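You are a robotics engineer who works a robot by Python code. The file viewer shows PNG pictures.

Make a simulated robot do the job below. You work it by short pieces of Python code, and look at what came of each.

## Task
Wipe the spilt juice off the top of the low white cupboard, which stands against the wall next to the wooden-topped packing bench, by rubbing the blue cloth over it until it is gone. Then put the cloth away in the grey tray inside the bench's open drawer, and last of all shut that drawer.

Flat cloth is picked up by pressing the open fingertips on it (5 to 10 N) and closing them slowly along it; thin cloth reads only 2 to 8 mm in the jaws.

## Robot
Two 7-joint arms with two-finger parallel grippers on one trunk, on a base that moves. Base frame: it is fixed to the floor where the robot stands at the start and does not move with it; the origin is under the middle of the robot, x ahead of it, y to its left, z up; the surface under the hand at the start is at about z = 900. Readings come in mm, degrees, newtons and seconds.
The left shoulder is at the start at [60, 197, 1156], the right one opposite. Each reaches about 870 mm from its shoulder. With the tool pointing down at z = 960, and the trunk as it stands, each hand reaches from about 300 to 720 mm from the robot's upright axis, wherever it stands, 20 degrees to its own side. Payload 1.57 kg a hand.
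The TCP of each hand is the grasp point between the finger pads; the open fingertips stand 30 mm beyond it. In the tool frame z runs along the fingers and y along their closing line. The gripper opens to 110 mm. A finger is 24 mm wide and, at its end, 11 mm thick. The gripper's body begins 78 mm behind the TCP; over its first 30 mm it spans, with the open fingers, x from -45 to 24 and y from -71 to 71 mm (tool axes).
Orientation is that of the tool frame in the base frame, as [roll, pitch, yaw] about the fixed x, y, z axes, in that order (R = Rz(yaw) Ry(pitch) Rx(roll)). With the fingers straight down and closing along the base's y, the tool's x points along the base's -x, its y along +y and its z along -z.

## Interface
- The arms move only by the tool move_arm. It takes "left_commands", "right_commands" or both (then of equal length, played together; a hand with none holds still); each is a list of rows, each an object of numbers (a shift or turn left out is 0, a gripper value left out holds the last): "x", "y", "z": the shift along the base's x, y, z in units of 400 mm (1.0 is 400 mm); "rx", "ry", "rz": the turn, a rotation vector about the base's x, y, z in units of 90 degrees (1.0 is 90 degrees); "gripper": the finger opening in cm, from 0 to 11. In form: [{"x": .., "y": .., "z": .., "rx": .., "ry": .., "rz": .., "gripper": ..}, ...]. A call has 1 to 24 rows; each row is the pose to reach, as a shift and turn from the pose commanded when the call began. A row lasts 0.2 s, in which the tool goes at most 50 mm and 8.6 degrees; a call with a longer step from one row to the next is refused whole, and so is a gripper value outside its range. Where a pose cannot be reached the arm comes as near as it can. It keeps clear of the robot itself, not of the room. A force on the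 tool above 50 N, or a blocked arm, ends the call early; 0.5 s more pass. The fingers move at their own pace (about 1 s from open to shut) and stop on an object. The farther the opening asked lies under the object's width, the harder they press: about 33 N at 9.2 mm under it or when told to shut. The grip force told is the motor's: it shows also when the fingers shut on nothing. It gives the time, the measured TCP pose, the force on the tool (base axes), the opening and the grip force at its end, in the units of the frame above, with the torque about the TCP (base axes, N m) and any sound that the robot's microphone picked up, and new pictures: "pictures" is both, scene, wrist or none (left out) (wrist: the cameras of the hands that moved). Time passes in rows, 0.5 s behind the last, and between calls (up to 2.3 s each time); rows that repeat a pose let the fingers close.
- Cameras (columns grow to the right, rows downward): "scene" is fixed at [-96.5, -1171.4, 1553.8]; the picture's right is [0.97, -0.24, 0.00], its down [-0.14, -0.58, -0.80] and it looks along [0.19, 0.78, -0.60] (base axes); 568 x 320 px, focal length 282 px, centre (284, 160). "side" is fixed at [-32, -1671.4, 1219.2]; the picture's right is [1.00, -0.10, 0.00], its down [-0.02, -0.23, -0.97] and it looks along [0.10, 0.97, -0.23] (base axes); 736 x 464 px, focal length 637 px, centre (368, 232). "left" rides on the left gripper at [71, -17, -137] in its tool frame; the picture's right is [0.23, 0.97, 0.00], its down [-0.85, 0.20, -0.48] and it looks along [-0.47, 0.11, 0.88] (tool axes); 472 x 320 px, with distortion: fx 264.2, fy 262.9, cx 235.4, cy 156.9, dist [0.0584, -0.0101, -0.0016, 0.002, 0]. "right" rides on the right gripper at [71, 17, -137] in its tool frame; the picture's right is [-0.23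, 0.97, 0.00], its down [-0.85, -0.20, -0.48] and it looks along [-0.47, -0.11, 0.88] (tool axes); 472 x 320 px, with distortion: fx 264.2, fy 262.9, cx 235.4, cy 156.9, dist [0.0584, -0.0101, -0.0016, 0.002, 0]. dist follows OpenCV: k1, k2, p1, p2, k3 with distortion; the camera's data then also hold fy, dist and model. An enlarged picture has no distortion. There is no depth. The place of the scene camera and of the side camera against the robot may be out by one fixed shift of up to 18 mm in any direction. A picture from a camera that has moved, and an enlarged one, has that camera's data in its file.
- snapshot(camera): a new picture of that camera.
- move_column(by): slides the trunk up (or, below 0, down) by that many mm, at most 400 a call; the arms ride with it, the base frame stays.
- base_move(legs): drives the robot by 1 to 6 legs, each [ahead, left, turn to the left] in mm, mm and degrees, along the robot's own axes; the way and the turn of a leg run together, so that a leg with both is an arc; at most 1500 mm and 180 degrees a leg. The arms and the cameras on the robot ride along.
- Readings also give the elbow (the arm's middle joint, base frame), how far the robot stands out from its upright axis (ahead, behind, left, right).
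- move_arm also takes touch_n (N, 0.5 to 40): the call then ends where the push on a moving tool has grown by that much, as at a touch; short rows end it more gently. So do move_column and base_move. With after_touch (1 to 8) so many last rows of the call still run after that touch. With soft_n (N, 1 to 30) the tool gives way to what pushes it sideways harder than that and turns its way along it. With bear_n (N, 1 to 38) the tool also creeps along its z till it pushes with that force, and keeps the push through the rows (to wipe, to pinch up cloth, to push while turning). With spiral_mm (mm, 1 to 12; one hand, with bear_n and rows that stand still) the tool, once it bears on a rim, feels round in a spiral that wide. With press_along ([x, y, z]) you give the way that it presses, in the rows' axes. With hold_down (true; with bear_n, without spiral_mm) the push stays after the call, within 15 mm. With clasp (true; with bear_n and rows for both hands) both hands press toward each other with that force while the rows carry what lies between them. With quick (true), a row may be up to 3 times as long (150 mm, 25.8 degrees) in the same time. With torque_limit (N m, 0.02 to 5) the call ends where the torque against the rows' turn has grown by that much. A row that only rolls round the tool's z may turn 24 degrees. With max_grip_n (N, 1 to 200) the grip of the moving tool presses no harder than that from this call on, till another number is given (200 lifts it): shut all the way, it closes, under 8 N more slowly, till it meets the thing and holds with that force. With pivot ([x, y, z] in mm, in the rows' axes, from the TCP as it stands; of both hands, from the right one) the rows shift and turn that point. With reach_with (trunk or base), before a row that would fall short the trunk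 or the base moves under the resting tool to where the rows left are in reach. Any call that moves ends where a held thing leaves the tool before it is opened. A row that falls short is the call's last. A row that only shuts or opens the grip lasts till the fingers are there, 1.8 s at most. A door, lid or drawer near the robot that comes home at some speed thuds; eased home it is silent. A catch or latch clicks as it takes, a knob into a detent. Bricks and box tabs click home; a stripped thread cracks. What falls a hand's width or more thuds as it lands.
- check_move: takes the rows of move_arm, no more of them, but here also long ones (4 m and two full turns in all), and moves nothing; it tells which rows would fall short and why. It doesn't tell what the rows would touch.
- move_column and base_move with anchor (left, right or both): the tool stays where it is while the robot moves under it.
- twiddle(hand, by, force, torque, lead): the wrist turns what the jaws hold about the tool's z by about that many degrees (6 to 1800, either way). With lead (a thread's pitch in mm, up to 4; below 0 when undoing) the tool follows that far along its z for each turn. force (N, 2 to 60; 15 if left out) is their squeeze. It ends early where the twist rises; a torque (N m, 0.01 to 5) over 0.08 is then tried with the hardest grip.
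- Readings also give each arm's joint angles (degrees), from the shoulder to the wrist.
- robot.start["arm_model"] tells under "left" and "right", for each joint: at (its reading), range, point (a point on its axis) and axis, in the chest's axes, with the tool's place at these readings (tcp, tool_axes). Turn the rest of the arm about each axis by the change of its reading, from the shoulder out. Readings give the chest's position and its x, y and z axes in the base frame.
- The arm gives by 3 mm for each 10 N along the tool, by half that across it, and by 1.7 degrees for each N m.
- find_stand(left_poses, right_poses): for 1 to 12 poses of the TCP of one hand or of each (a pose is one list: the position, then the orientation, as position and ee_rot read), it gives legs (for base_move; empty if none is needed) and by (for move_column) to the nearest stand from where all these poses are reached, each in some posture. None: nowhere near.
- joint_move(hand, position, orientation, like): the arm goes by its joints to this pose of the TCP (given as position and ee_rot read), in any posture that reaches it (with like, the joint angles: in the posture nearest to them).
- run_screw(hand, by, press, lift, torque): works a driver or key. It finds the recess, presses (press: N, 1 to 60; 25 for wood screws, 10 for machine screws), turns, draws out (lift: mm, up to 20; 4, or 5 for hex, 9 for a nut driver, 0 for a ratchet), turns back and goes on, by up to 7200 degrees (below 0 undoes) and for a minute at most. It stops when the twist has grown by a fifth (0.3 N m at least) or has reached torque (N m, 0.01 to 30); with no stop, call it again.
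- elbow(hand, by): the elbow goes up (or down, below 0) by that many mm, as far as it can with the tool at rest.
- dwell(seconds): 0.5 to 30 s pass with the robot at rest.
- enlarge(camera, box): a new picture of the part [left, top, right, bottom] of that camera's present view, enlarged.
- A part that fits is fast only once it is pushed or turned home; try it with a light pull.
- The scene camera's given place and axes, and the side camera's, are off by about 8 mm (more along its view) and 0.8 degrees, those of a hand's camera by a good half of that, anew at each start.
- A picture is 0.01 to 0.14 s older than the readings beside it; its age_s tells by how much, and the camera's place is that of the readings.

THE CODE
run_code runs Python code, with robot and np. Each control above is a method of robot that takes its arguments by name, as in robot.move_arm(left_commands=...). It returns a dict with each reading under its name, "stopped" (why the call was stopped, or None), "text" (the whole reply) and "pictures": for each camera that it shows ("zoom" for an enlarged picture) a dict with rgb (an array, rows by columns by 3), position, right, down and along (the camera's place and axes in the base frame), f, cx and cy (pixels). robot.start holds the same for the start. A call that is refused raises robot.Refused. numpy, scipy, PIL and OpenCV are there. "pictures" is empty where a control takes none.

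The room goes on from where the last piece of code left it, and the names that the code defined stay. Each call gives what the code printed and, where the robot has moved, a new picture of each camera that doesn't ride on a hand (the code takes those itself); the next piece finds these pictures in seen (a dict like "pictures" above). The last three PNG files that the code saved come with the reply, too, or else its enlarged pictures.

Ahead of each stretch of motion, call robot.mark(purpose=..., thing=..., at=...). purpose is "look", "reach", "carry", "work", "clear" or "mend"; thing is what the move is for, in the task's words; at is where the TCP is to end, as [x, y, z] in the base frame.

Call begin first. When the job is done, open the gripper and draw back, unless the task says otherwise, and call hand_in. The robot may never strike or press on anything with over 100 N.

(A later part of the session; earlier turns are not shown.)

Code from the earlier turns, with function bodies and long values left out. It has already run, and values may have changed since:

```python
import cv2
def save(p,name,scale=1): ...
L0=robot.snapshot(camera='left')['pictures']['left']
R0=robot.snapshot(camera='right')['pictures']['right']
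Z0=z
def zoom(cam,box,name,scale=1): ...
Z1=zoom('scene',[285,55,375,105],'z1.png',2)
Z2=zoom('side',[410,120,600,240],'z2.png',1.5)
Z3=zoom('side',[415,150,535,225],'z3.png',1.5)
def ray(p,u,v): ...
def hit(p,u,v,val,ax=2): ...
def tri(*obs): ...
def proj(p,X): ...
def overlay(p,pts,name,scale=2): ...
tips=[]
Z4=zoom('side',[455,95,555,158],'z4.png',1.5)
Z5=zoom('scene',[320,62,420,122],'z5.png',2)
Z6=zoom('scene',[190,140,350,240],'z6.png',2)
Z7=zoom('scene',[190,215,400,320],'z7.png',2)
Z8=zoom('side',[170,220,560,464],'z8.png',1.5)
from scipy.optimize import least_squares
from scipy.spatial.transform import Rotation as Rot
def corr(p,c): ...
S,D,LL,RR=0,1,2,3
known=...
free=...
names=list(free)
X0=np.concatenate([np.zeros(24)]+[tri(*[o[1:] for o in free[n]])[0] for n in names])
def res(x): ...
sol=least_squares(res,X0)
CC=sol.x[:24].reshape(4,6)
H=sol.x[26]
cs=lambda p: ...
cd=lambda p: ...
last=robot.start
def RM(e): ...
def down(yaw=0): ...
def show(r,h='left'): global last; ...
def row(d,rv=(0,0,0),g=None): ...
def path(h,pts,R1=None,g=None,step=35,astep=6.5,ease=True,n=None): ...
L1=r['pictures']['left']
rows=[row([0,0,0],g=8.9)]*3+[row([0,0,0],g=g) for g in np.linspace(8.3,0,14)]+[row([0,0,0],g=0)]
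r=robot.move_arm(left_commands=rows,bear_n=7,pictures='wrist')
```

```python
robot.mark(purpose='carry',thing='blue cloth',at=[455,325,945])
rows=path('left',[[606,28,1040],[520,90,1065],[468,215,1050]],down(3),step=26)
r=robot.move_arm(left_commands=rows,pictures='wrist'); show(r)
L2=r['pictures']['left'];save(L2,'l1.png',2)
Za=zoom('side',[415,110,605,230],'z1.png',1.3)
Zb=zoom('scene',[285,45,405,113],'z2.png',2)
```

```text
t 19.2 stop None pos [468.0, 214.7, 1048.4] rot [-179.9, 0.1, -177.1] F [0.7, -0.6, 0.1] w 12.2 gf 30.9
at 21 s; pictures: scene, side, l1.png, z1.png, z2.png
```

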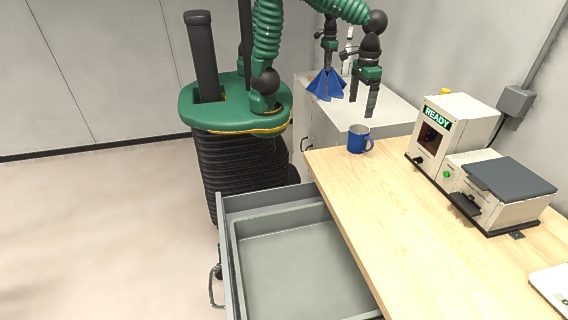

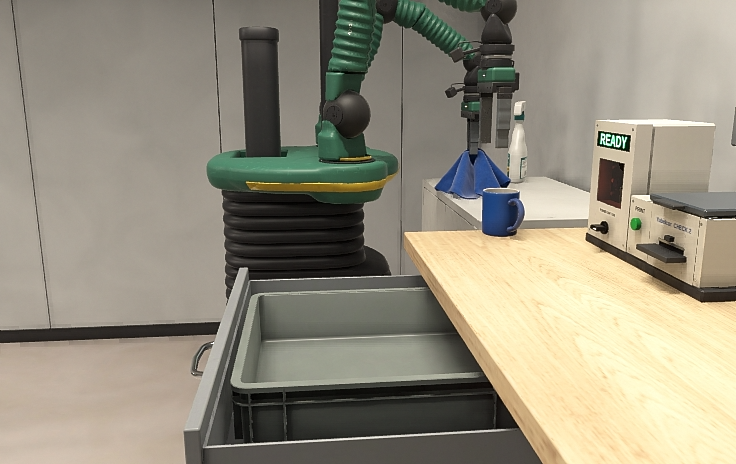

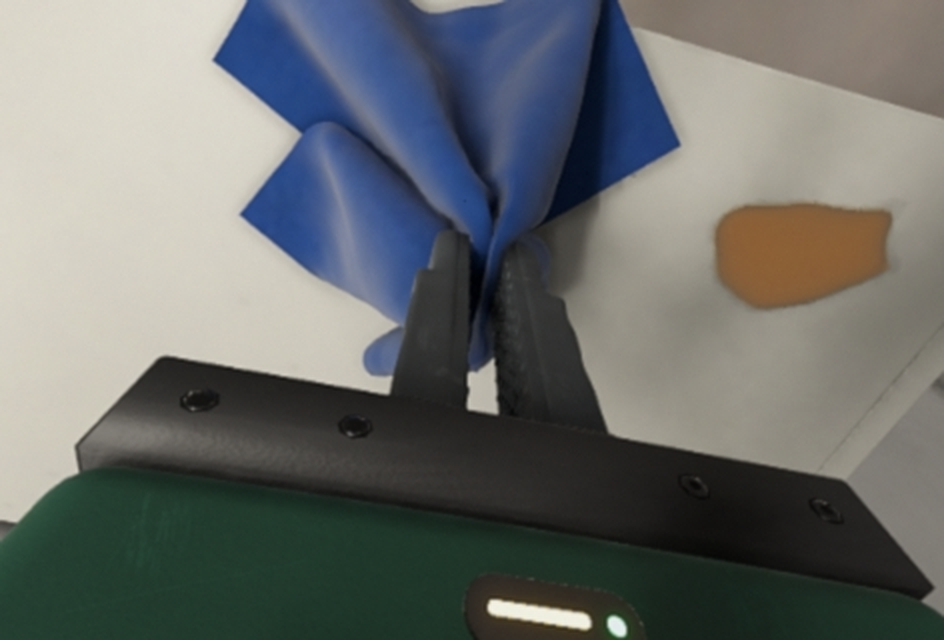

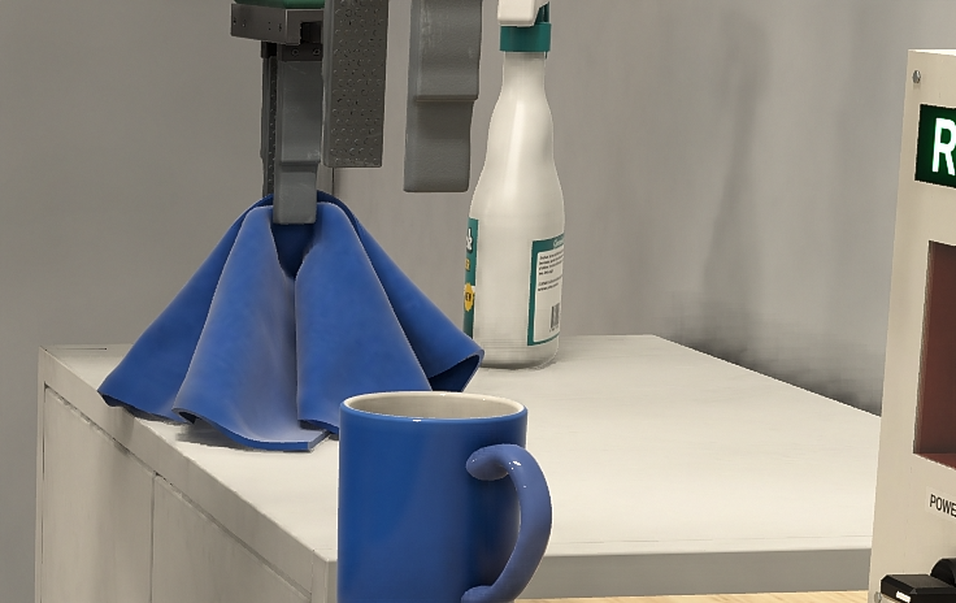

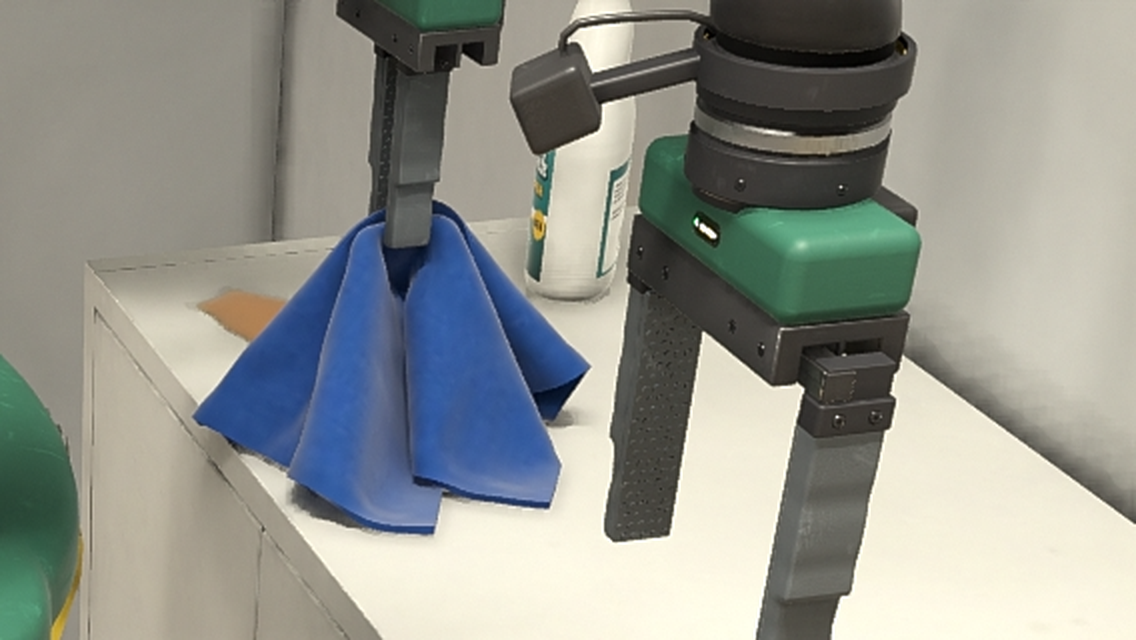

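```python
H=899
for u,v in [(715,240),(735,208),(800,203),(892,211),(886,270),(810,301),(760,308),(722,280),(940,118),(640,30),(940,385),(875,485)]:
    print(hit(L2,u/2,v/2,H))
rows=path('left',[[458,300,1030],[452,365,952]],down(3),step=26)
robot.mark(purpose='carry',thing='blue cloth',at=[452,365,936])
r=robot.move_arm(left_commands=rows); show(r)
r=robot.move_arm(left_commands=[row([0,0,-3*i]) for i in range(1,9)],touch_n=5,pictures='wrist'); show(r)
L3=r['pictures']['left'];save(L3,'l1.png',2)
Za=zoom('side',[400,130,560,230],'z1.png',1.3)
Zb=zoom('scene',[280,45,380,105],'z2.png',2)
```

```text
[462.3 356.9 899. ]
[442.8 358.1 899. ]
[431.4 389.6 899. ]
[422.9 438.2 899. ]
[453.6 457.3 899. ]
[482.4 428.7 899. ]
[494.4 403.6 899. ]
[483.7 373.  899. ]
[376.5 429.3 899. ]
[378.4 271.8 899. ]
[514.1 538.8 899. ]
[601.8 554.9 899. ]
t 23.7 stop None pos [451.8, 363.7, 949.7] rot [179.8, 0.0, -176.7] F [0.0, -0.5, -1.0] w 12.2 gf 30.4
t 25.5 stop stopped in row 6 (left hand): the force on the tool changed by as much as was asked; the commanded pose now lies on the row's line, as far along as the tool got pos [451.7, 364.8, 939.8] rot [179.8, 0.1, -176.7] F [0.1, -0.1, 2.0] w 12.2 gf 30.5
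at 25 s; pictures: scene, side, l1.png, z1.png, z2.png
```

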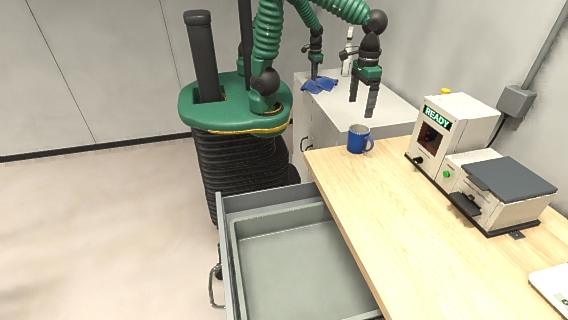

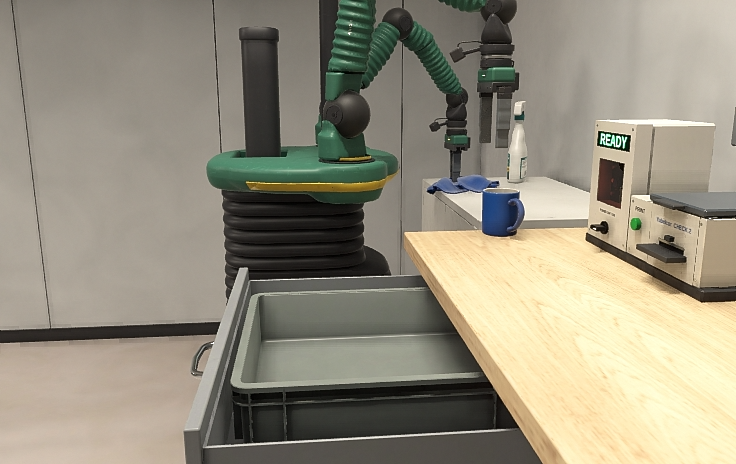

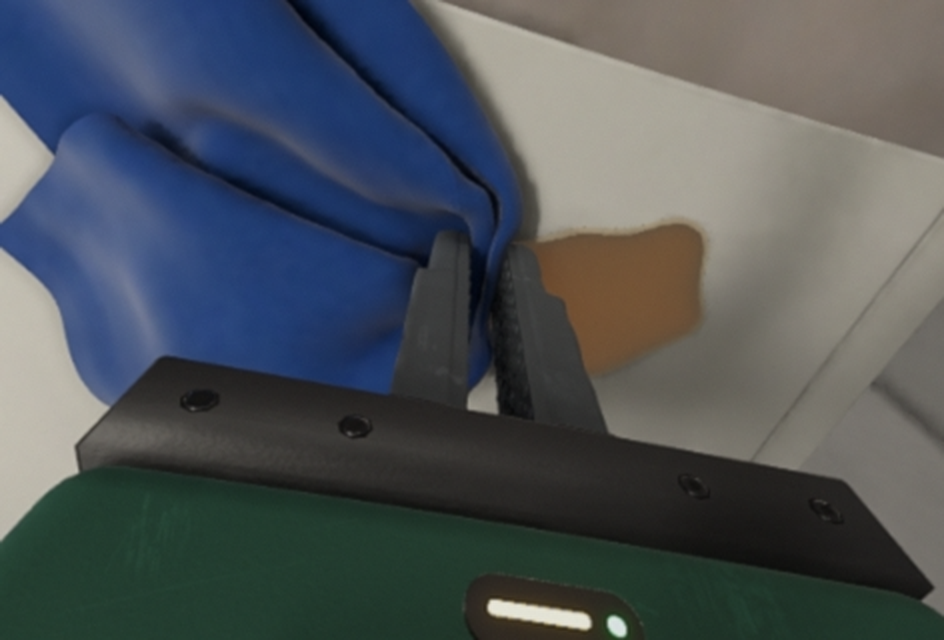

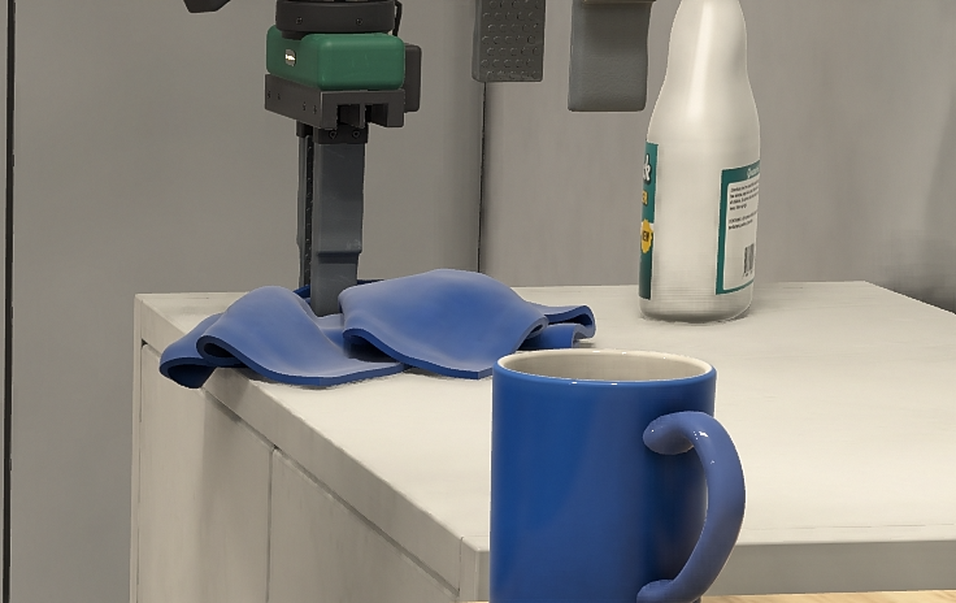

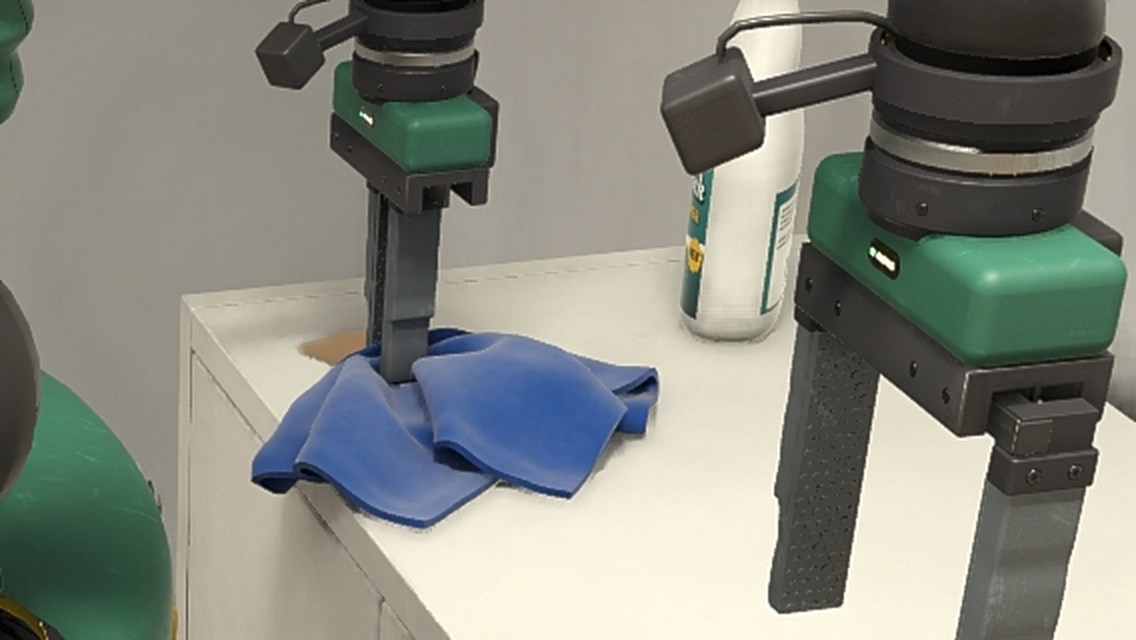

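```python
def poly(h,pts,step=15,smooth=6):
    p0=np.array(last[h+'_position'],float)[:2]; P=np.array([p0]+[np.array(p,float) for p in pts])
    s=np.r_[0,np.cumsum(np.linalg.norm(np.diff(P,axis=0),axis=1))]
    out=[]
    for a,b in zip(P[:-1],P[1:]):
        n=max(1,int(round(np.linalg.norm(b-a)/step)))
        out+=[a+(b-a)*i/n for i in range(1,n+1)]
    return [row([*(p-p0),0]) for p in out]
robot.mark(purpose='work',thing='spilt juice',at=[432,345,938])
rows=[row([0,0,0])]+poly('left',[[452,485],[442,492],[432,485],[432,345]],step=15)
print(len(rows))
r=robot.move_arm(left_commands=rows,bear_n=8,pictures='wrist'); show(r)
L3=r['pictures']['left'];save(L3,'l1.png',2)
Zb=zoom('scene',[280,45,380,105],'z2.png',2)
```

```text
20
t 29.9 stop None pos [431.2, 346.4, 936.8] rot [179.7, 0.1, -176.7] F [0.3, 3.7, 8.3] w 12.1 gf 29.8
at 31 s; pictures: scene, side, l1.png, z2.png
```

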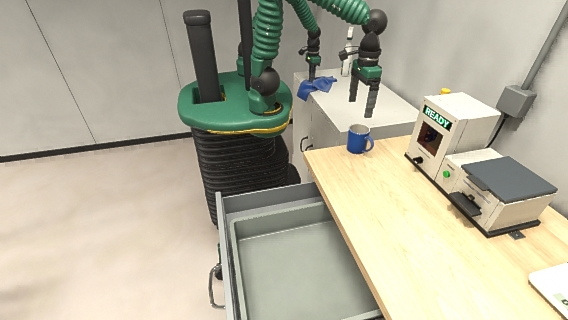

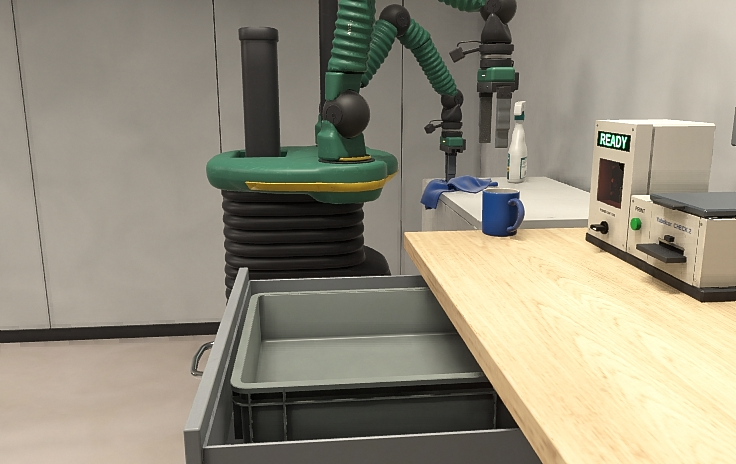

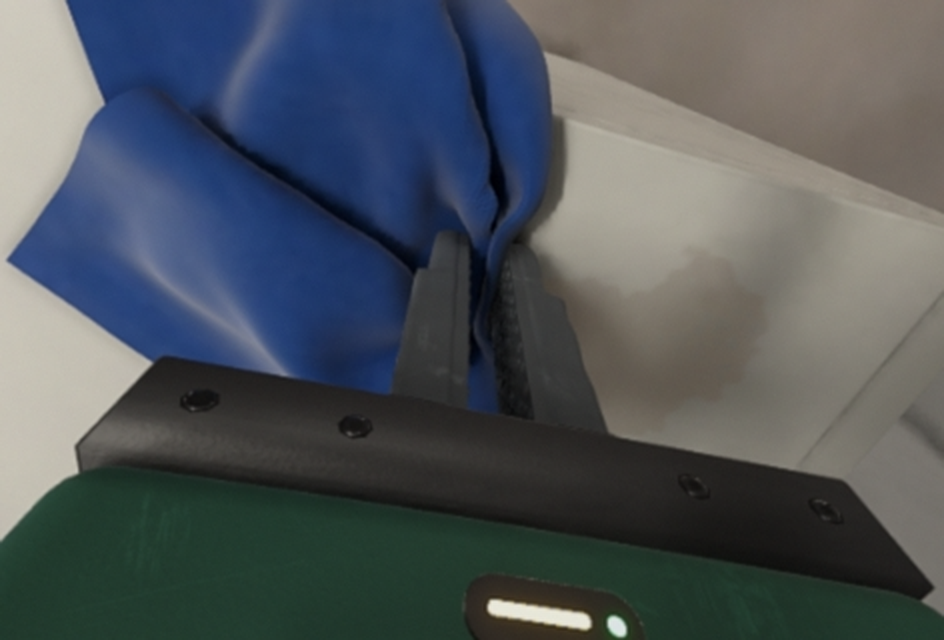

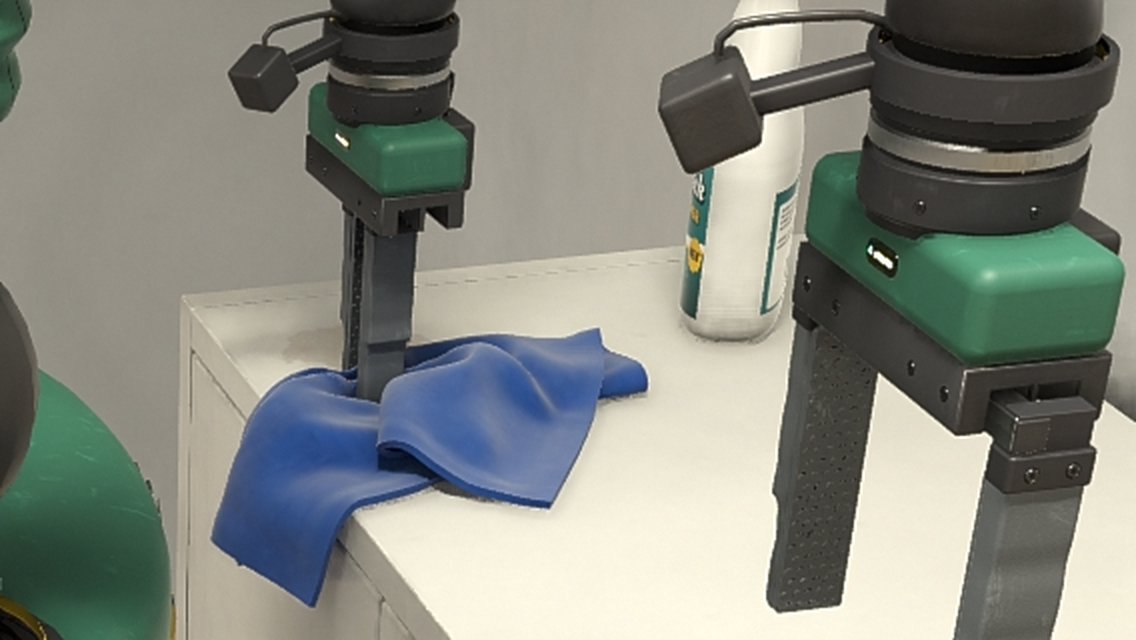

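```python
for u,v in [(690,247),(730,258),(765,300),(755,355),(700,400),(650,428),(565,262)]: print(hit(L3,u/2,v/2,H))
robot.mark(purpose='work',thing='spilt juice',at=[448,335,937])
rows=poly('left',[[484,350],[484,450],[474,488],[464,485],[464,340]],step=17); print(len(rows))
r=robot.move_arm(left_commands=rows,bear_n=9); show(r)
rows=poly('left',[[426,350],[424,480],[436,492],[446,485],[448,335]],step=17); print(len(rows))
r=robot.move_arm(left_commands=rows,bear_n=9,pictures='wrist'); show(r)
L4=r['pictures']['left'];save(L4,'l1.png',2)
Zb=zoom('scene',[280,45,380,105],'z2.png',2)
```

```text
[403.9 419.  899. ]
[403.9 434.2 899. ]
[415.2 454.6 899. ]
[437.5 463.9 899. ]
[463.2 454.5 899. ]
[482.5 441.7 899. ]
[421.2 379.6 899. ]
21
t 35.2 stop None pos [465.4, 340.0, 935.3] rot [179.6, 0.2, -176.6] F [0.2, 3.7, 7.0] w 12.1 gf 30.1
21
t 40.1 stop None pos [447.0, 335.8, 935.3] rot [179.6, 0.1, -176.6] F [-0.5, 4.0, 8.8] w 12.1 gf 30.2
at 40 s; pictures: scene, side, l1.png, z2.png
```

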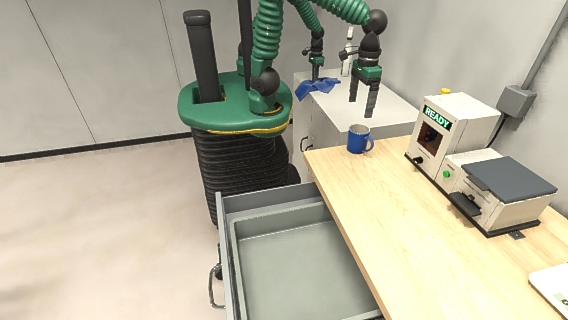

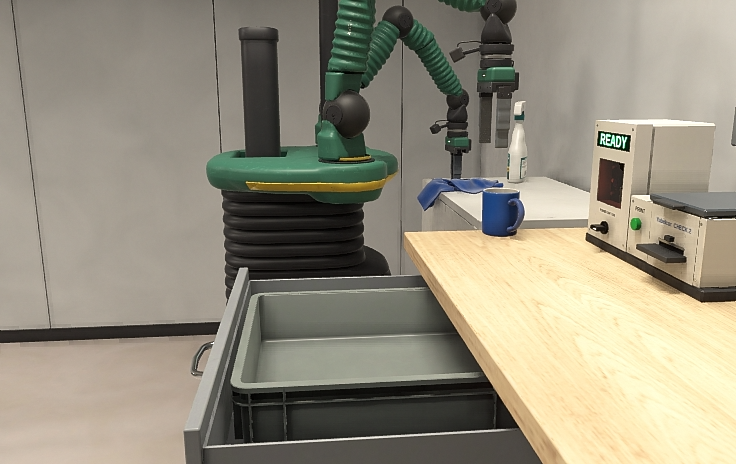

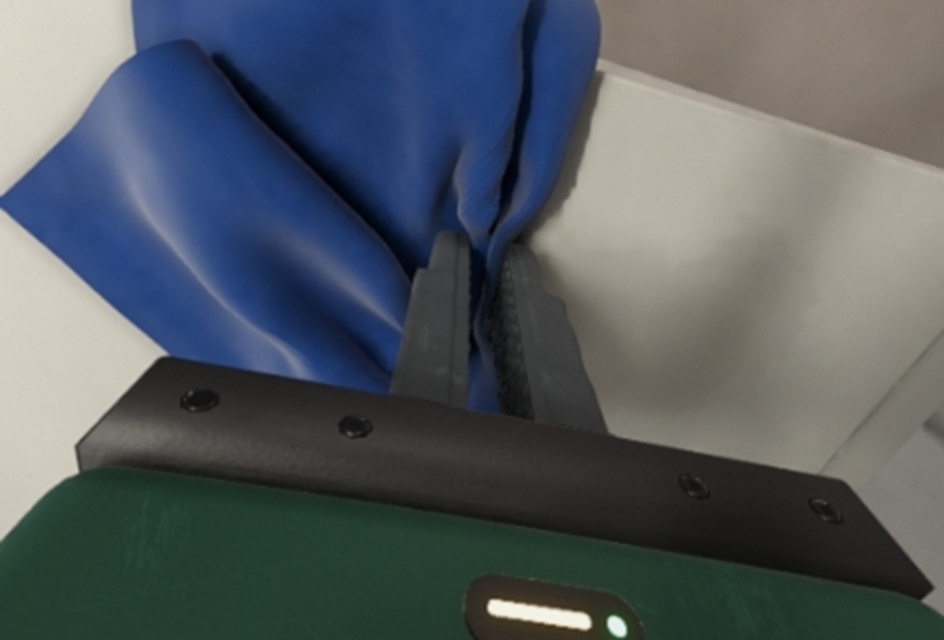

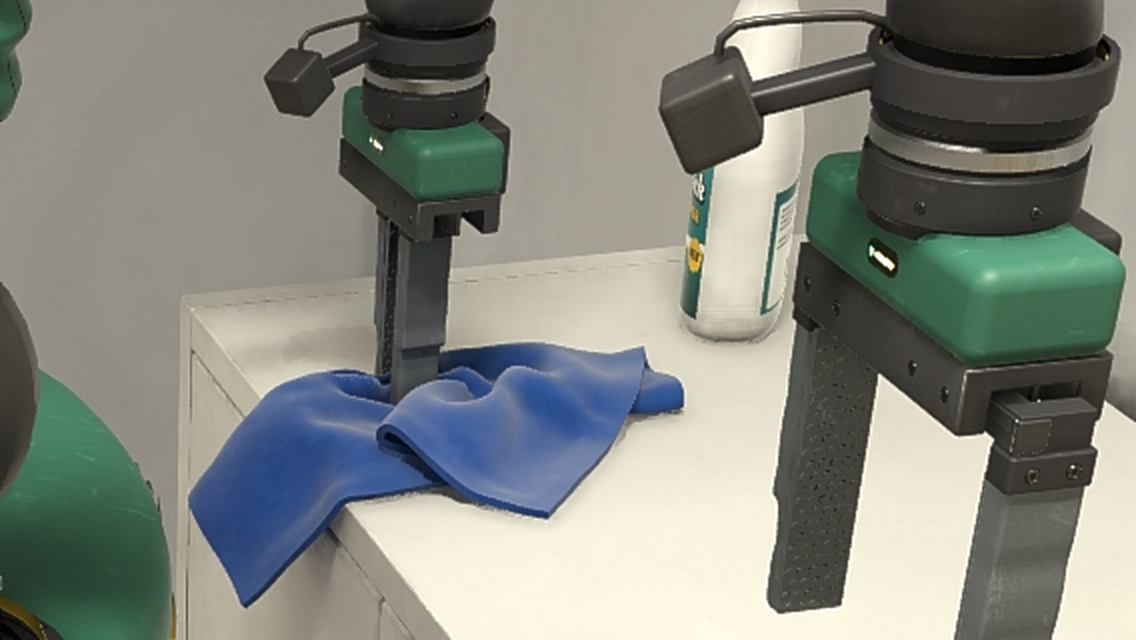

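```python
def avgzoom(cam,box,n=4):
    zs=[robot.enlarge(camera=cam,box=box)['pictures']['zoom'] for i in range(n)]
    z=dict(zs[0]); z['rgb']=np.mean([q['rgb'].astype(float) for q in zs],0); return z
def stretch(z,name,lo,hi,scale=2):
    a=cv2.GaussianBlur(np.asarray(z['rgb'],np.float32),(0,0),1); a=np.clip((a-lo)/(hi-lo),0,1)*255
    save({'rgb':a},name,scale)
a=avgzoom('left',[250,60,472,240],2); stretch(a,'z1.png',90,190)
b=avgzoom('scene',[292,64,342,92],2); stretch(b,'z2.png',140,230)
c=avgzoom('side',[418,165,478,203],2); stretch(c,'z3.png',110,210,1.3)
```

```text
at 40 s; pictures: z1.png, z2.png, z3.png
```

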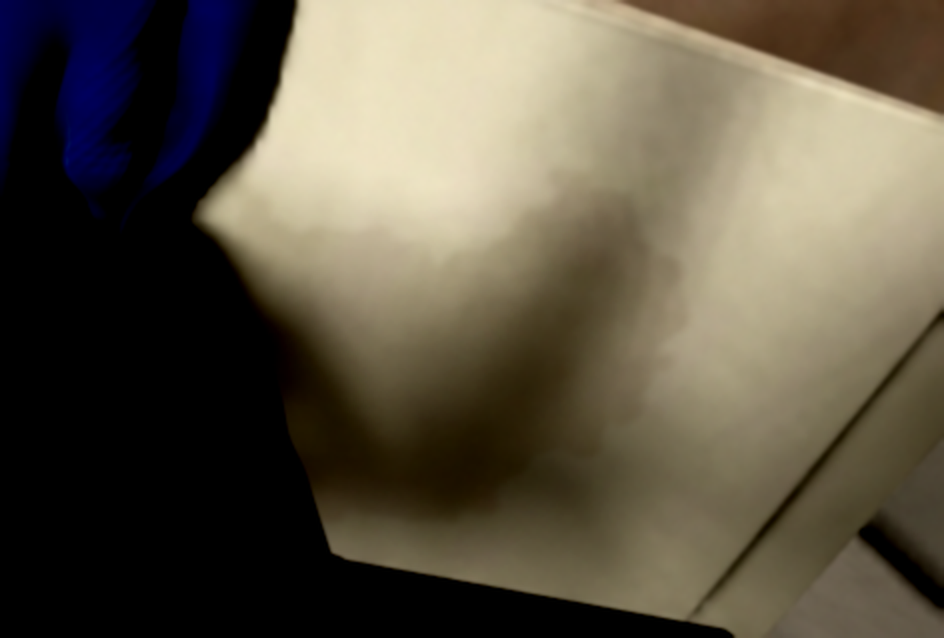

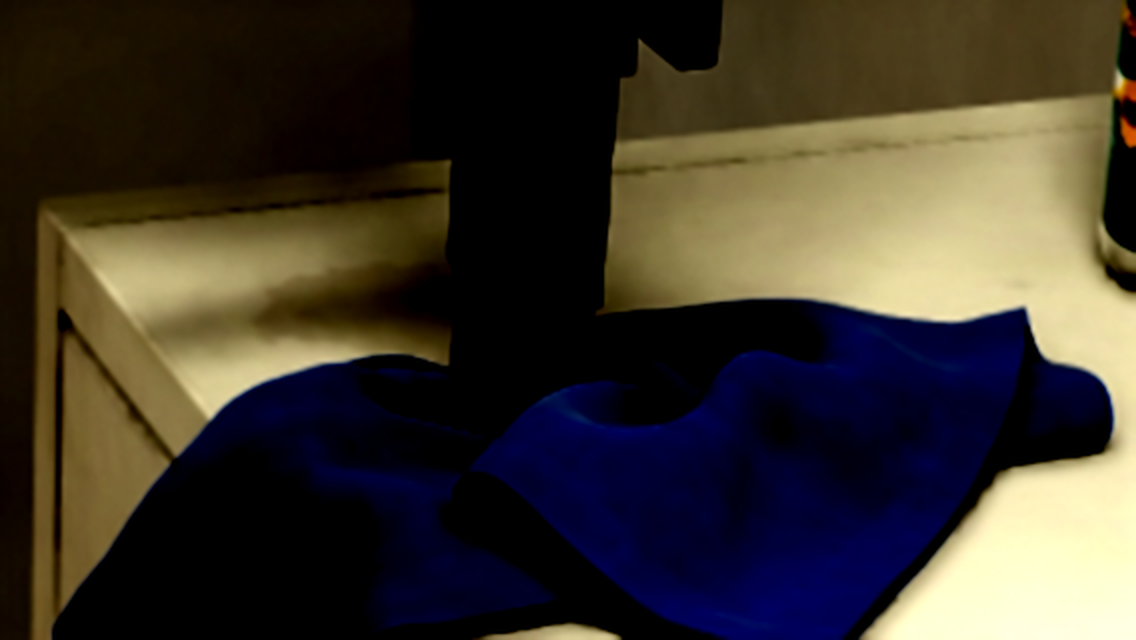

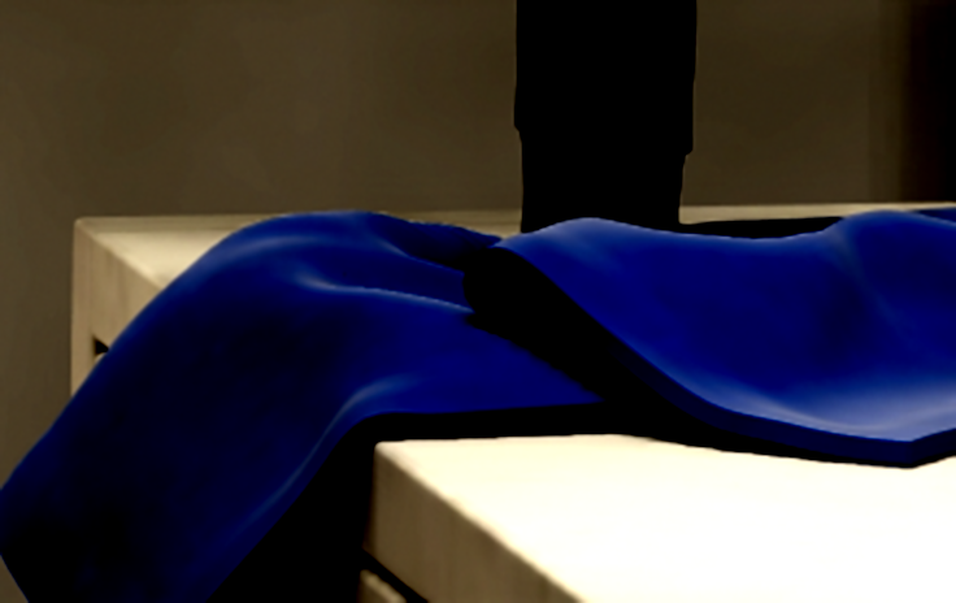

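```python
A_prev=a
robot.mark(purpose='work',thing='spilt juice',at=[447,335,936])
rows=poly('left',[[480,350],[480,465],[470,495],[460,490],[460,345]],step=17); print(len(rows))
r=robot.move_arm(left_commands=rows,bear_n=10); show(r)
rows=poly('left',[[418,365],[412,480],[424,495],[436,490],[438,380],[447,335]],step=17); print(len(rows))
r=robot.move_arm(left_commands=rows,bear_n=10,pictures='wrist'); show(r)
L5=r['pictures']['left'];save(L5,'l1.png',2)
a=avgzoom('left',[250,60,472,240],2); stretch(a,'z1.png',90,190)
Zb=zoom('scene',[280,45,380,105],'z2.png',2)
```

```text
21
t 44.8 stop None pos [458.9, 344.3, 936.3] rot [179.6, 0.3, -176.5] F [-0.1, 5.1, 10.0] w 12.1 gf 30.5
21
t 49.7 stop None pos [447.3, 334.0, 934.6] rot [179.8, 0.2, -176.7] F [-0.8, 4.5, 9.7] w 12.1 gf 29.7
at 50 s; pictures: scene, side, l1.png, z1.png, z2.png
```

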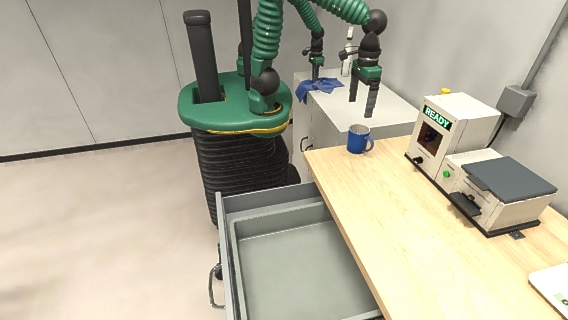

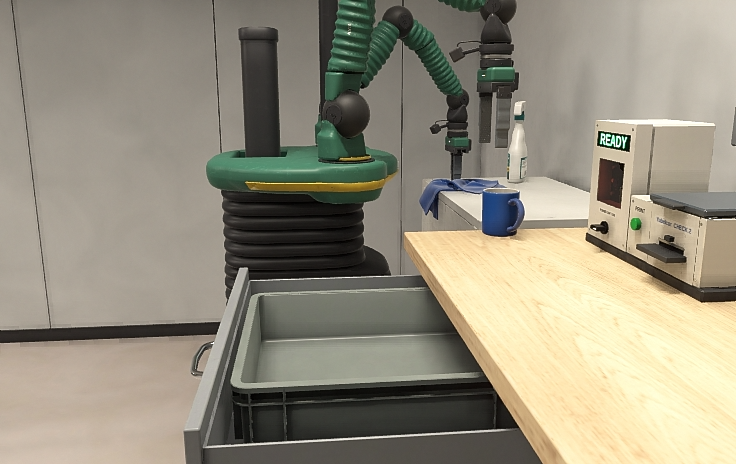

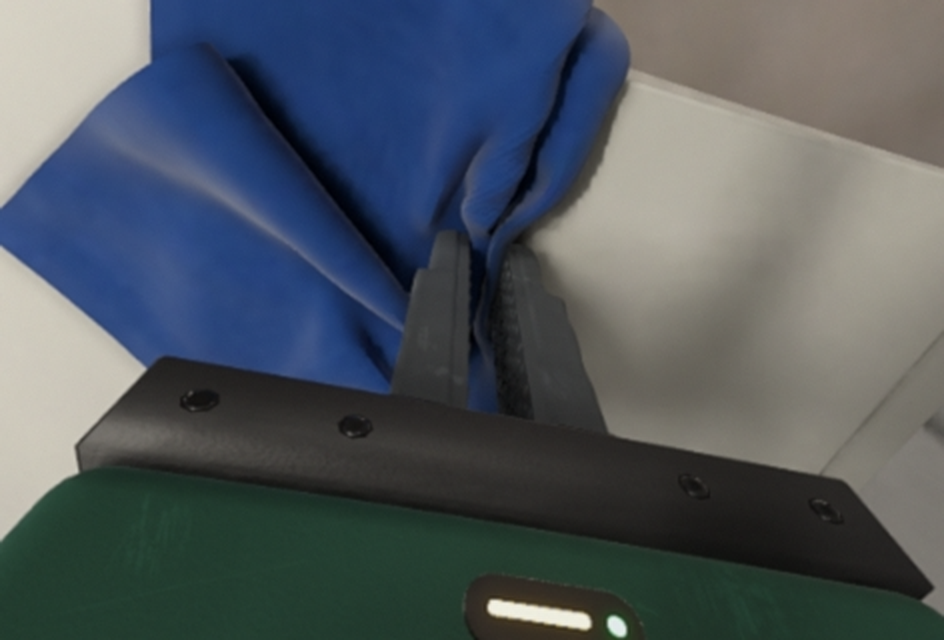

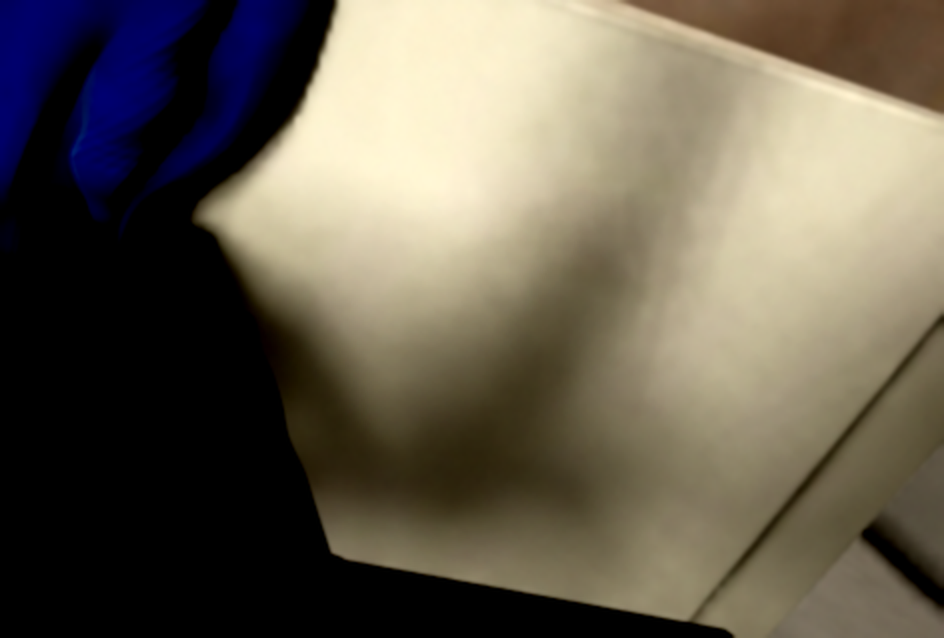

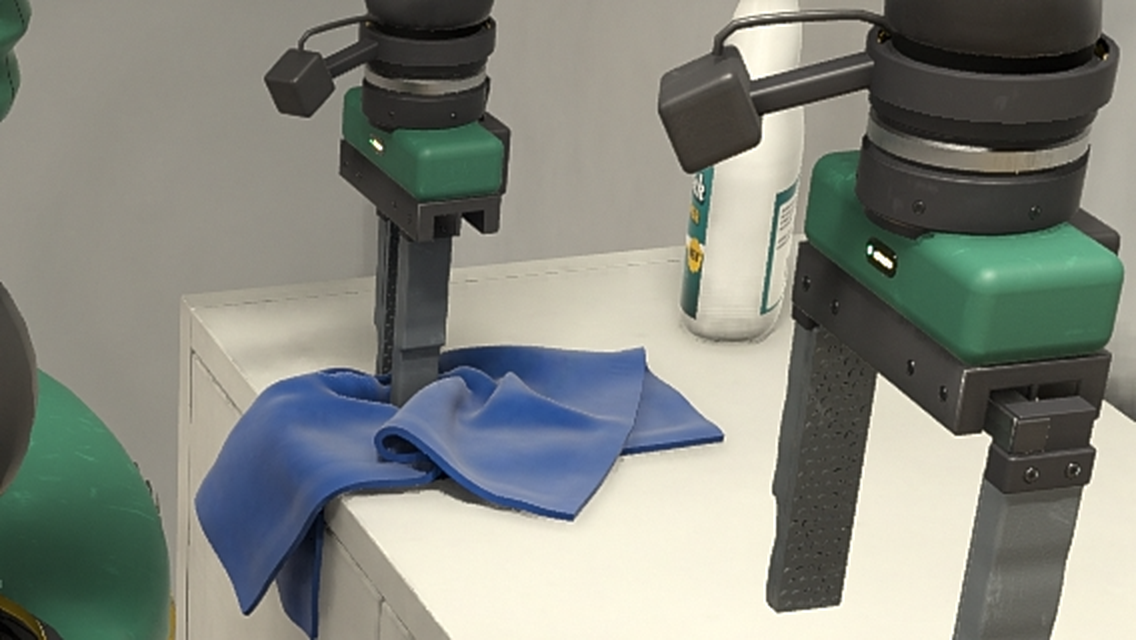

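```python
robot.mark(purpose='carry',thing='blue cloth',at=[560,90,1160])
rows=path('left',[[447,325,1090],[490,220,1160],[560,90,1160]],down(3),step=26)
print(len(rows),robot.check_move(left_commands=rows)['text'])
r=robot.move_arm(left_commands=rows,pictures='wrist'); show(r)
L6=r['pictures']['left'];save(L6,'l1.png',2)
b=avgzoom('scene',[288,62,358,102],3); stretch(b,'z2.png',150,245)
Za=zoom('side',[415,90,625,222],'z1.png',1.3)
```

```text
16 every row is in reach
t 53.9 stop None pos [560.7, 87.4, 1158.3] rot [-180.0, -0.4, -177.3] F [0.7, -0.1, -0.5] w 12.2 gf 30.0
at 56 s; pictures: scene, side, l1.png, z2.png, z1.png
```

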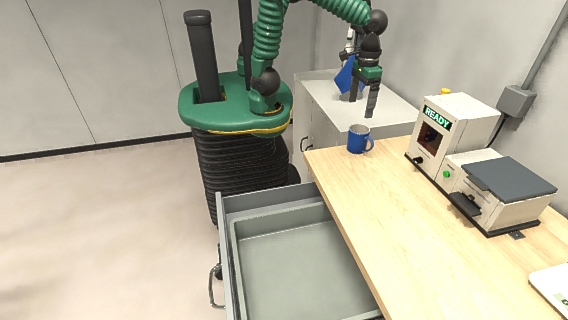

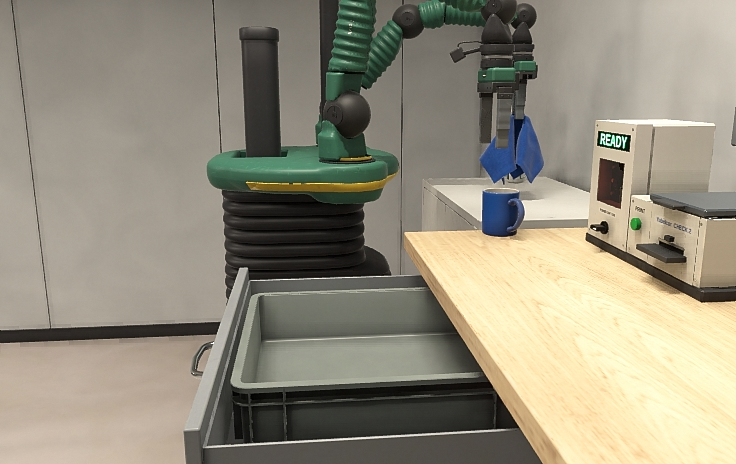

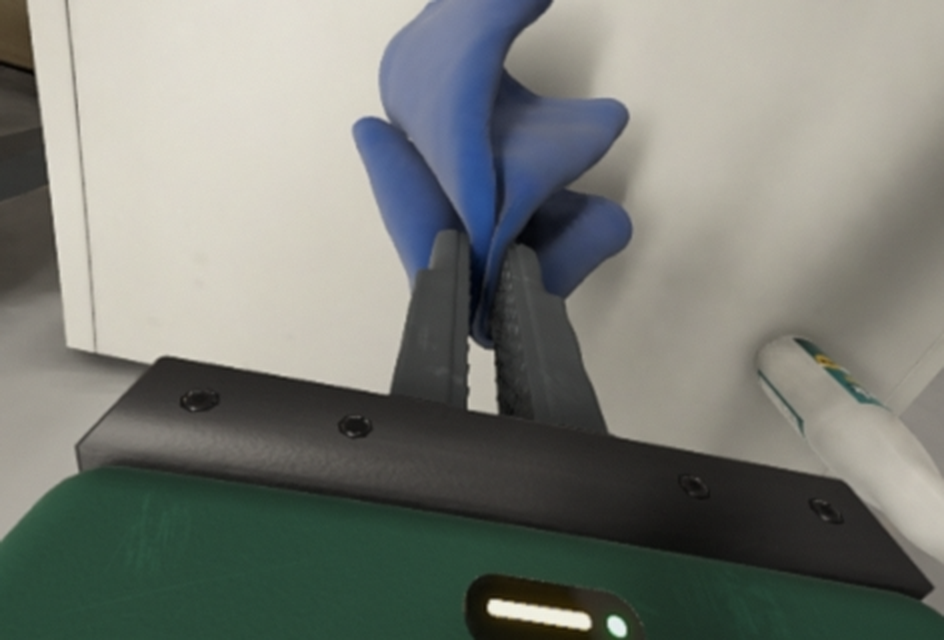

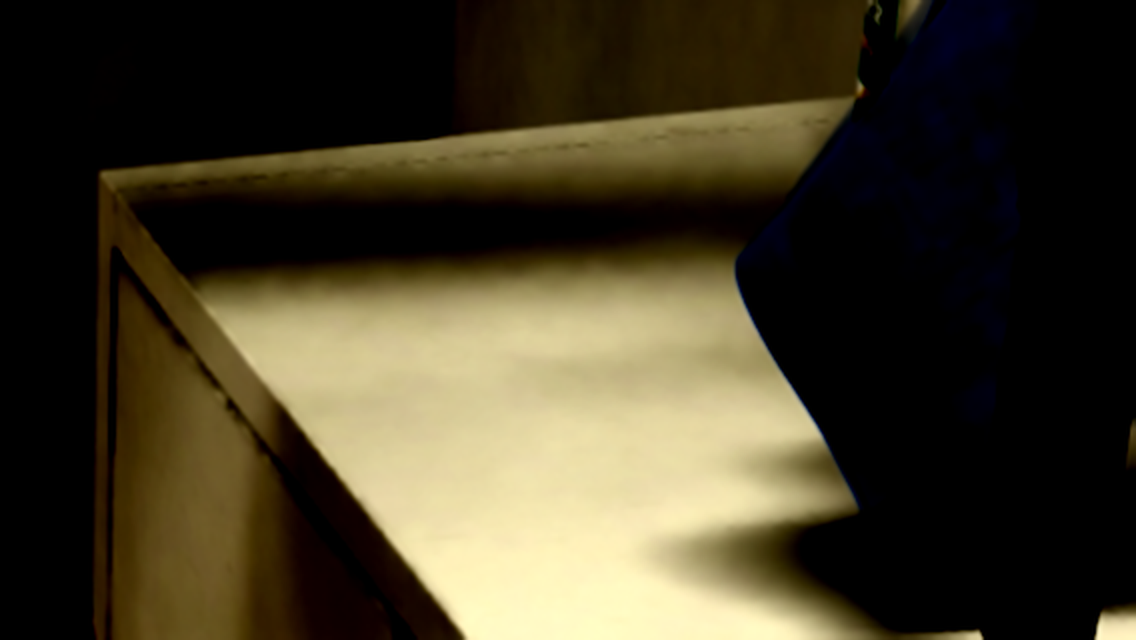

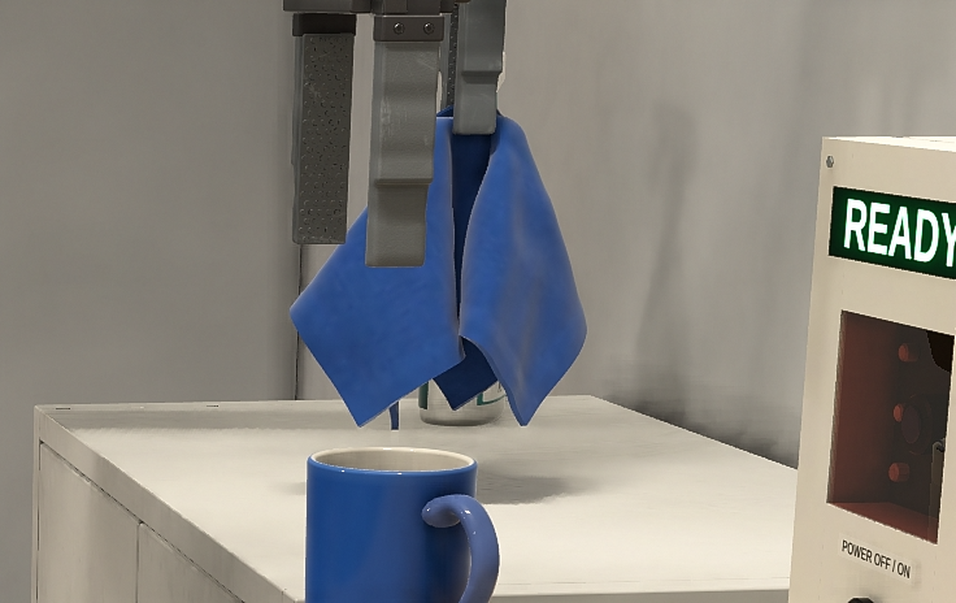

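```python
b=avgzoom('scene',[290,66,340,94],3); stretch(b,'z2.png',100,245)
a=avgzoom('left',[332,10,472,150],2); stretch(a,'z1.png',90,200,1.5)
print(proj(a,[458,403,899])*1.5, proj(cs(b),[458,403,897])*2)
print('handle',tri((cs(Z7),133/2,568/2),(cd(Z8),70/1.5,440/1.5)),tri((cs(Z7),118/2,375/2),(cd(Z8),98/1.5,366/1.5)))
print('tray rim',[hit(cd(Z8),u/1.5,v/1.5,841) for u,v in [(205,466),(252,220),(885,436),(735,202)]],hit(cs(Z7),1025/2,580/2,841),hit(cs(Z7),735/2,12/2,841))
print('drawer front near', hit(cd(Z8),40/1.5,602/1.5,855), hit(cd(Z8),85/1.5,600/1.5,855))
print('bench edge', hit(cd(Z8),1100/1.5,665/1.5,898), hit(cs(Z7),1090/2,638/2,898), hit(cd(Z8),664/1.5,80/1.5,-310,1))
print(r['text'])
```

```text
[670.2 173.8] [512.  293.4]
handle (array([-201.4, -784.3,  802.1]), [0.6, 0.6]) (array([-204.1, -676.8,  797.7]), [1.0, 1.0])
tray rim [array([-118.4, -901.5,  841. ]), array([-122.3, -548.8,  841. ]), array([ 200. , -900.6,  841. ]), array([ 196. , -542.2,  841. ])] [ 192.8 -908.2  841. ] [ 190.7 -546.5  841. ]
drawer front near [ -166.3 -1039.6   855. ] [ -149.5 -1039.7   855. ]
bench edge [  188.6 -1185.3   898. ] [ 182.6 -956.2  898. ] [ 182.9 -310.   866.7]
time: 53.9
left_position: [560.7, 87.4, 1158.3]
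left_ee_rot: [-180.0, -0.4, -177.3]
left_ft_force: [0.7, -0.1, -0.5]
left_moment: [-0.01, 0.05, 0.0]
left_width: 12.2
left_gripper_force: 30.0
left_joint angles: [-8.9, 33.2, 5.7, 62.3, -3.0, 84.8, 16.8]
left_elbow: [258.0, 162.1, 1398.7]
right_position: [354.5, -380.2, 1124.5]
right_ee_rot: [180.0, -0.1, -180.0]
right_ft_force: [0.3, -0.7, -0.2]
right_moment: [0.0, 0.0, 0.03]
right_width: 110.4
right_gripper_force: 0.1
right_joint angles: [37.3, 2.2, 5.5, 112.0, -0.2, 65.8, -31.8]
right_elbow: [100.0, -223.8, 1465.0]
left joints allow a turn about the tool's z of: [210.0, -160.0]
trunk travel left (down, up): [-651.0, 339.0]
robot x, y, heading: [1.8, 1.5, 0.1]
stands out: [607.0, 290.0, 273.0, 452.0]
chest position: [1.6, -2.6, 1155.4]
chest axes: [[1.0, 0.0, -0.002], [0.0, 1.0, 0.001], [0.002, -0.001, 1.0]]
at 58 s; pictures: z2.png, z1.png
```

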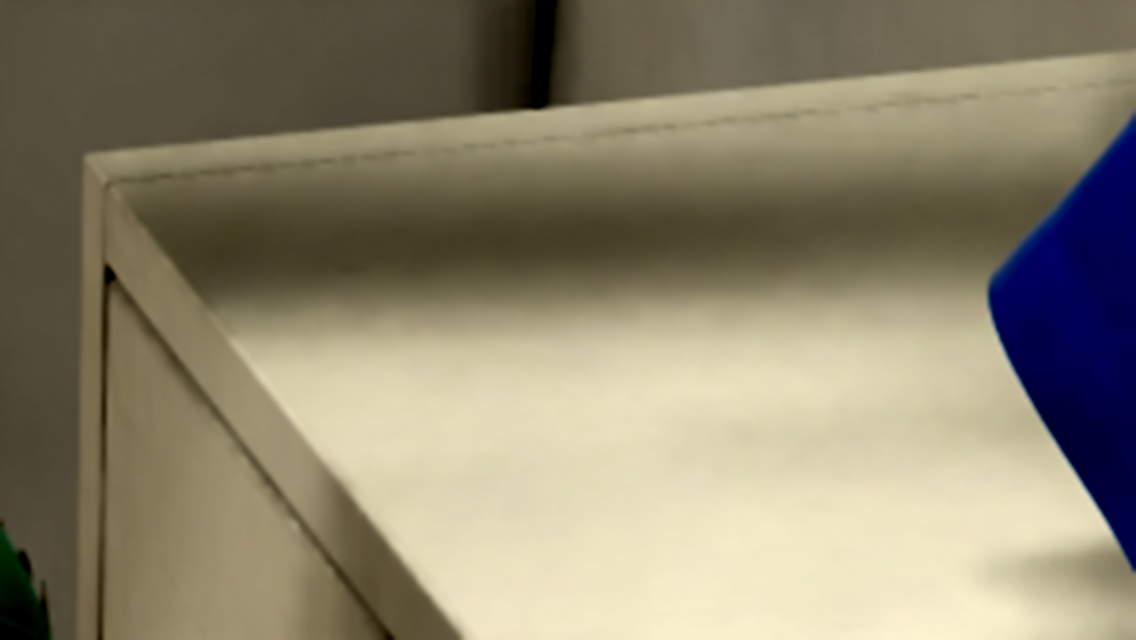

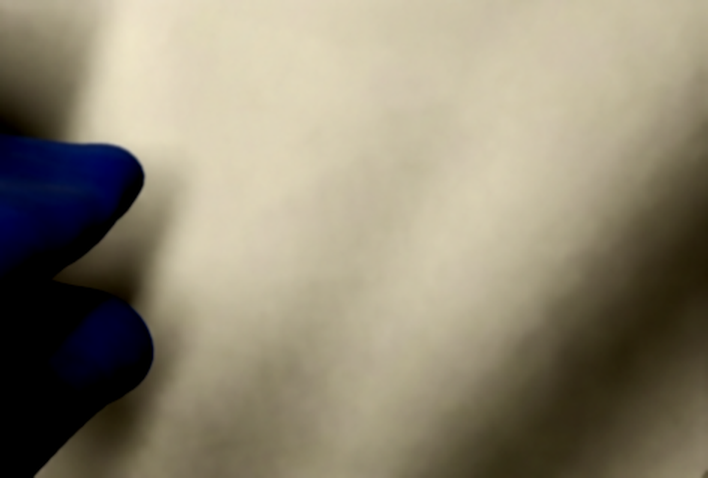

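```python
robot.mark(purpose='carry',thing='blue cloth',at=[12,-640,1158])
r=robot.base_move(legs=[[-300,0,0],[-205,-118,-20]]); show(r)
print(r['robot x, y, heading'],r['right_position'])
R1=robot.snapshot(camera='right')['pictures']['right']; save(R1,'r1.png',2)
print([proj(R1,p)*2 for p in ([-370,-900,0],[-640,-800,0],[-915,-700,0],[-545,-530,0])])
b=avgzoom('scene',[285,60,425,140],2); stretch(b,'z2.png',100,255)
```

```text
t 62.0 stop None pos [40.1, -193.9, 1157.1] rot [180.0, -0.5, 162.3] F [0.1, -0.4, -1.1] w 10.1 gf 25.1
[-515.8, -83.1, -20.5] [-317.2, -560.8, 1126.1]
[array([333. , 134.5]), array([280.5, -14.4]), array([ 207.2, -218.9]), array([418.2, -56.9])]
at 64 s; pictures: scene, side, r1.png, z2.png
```

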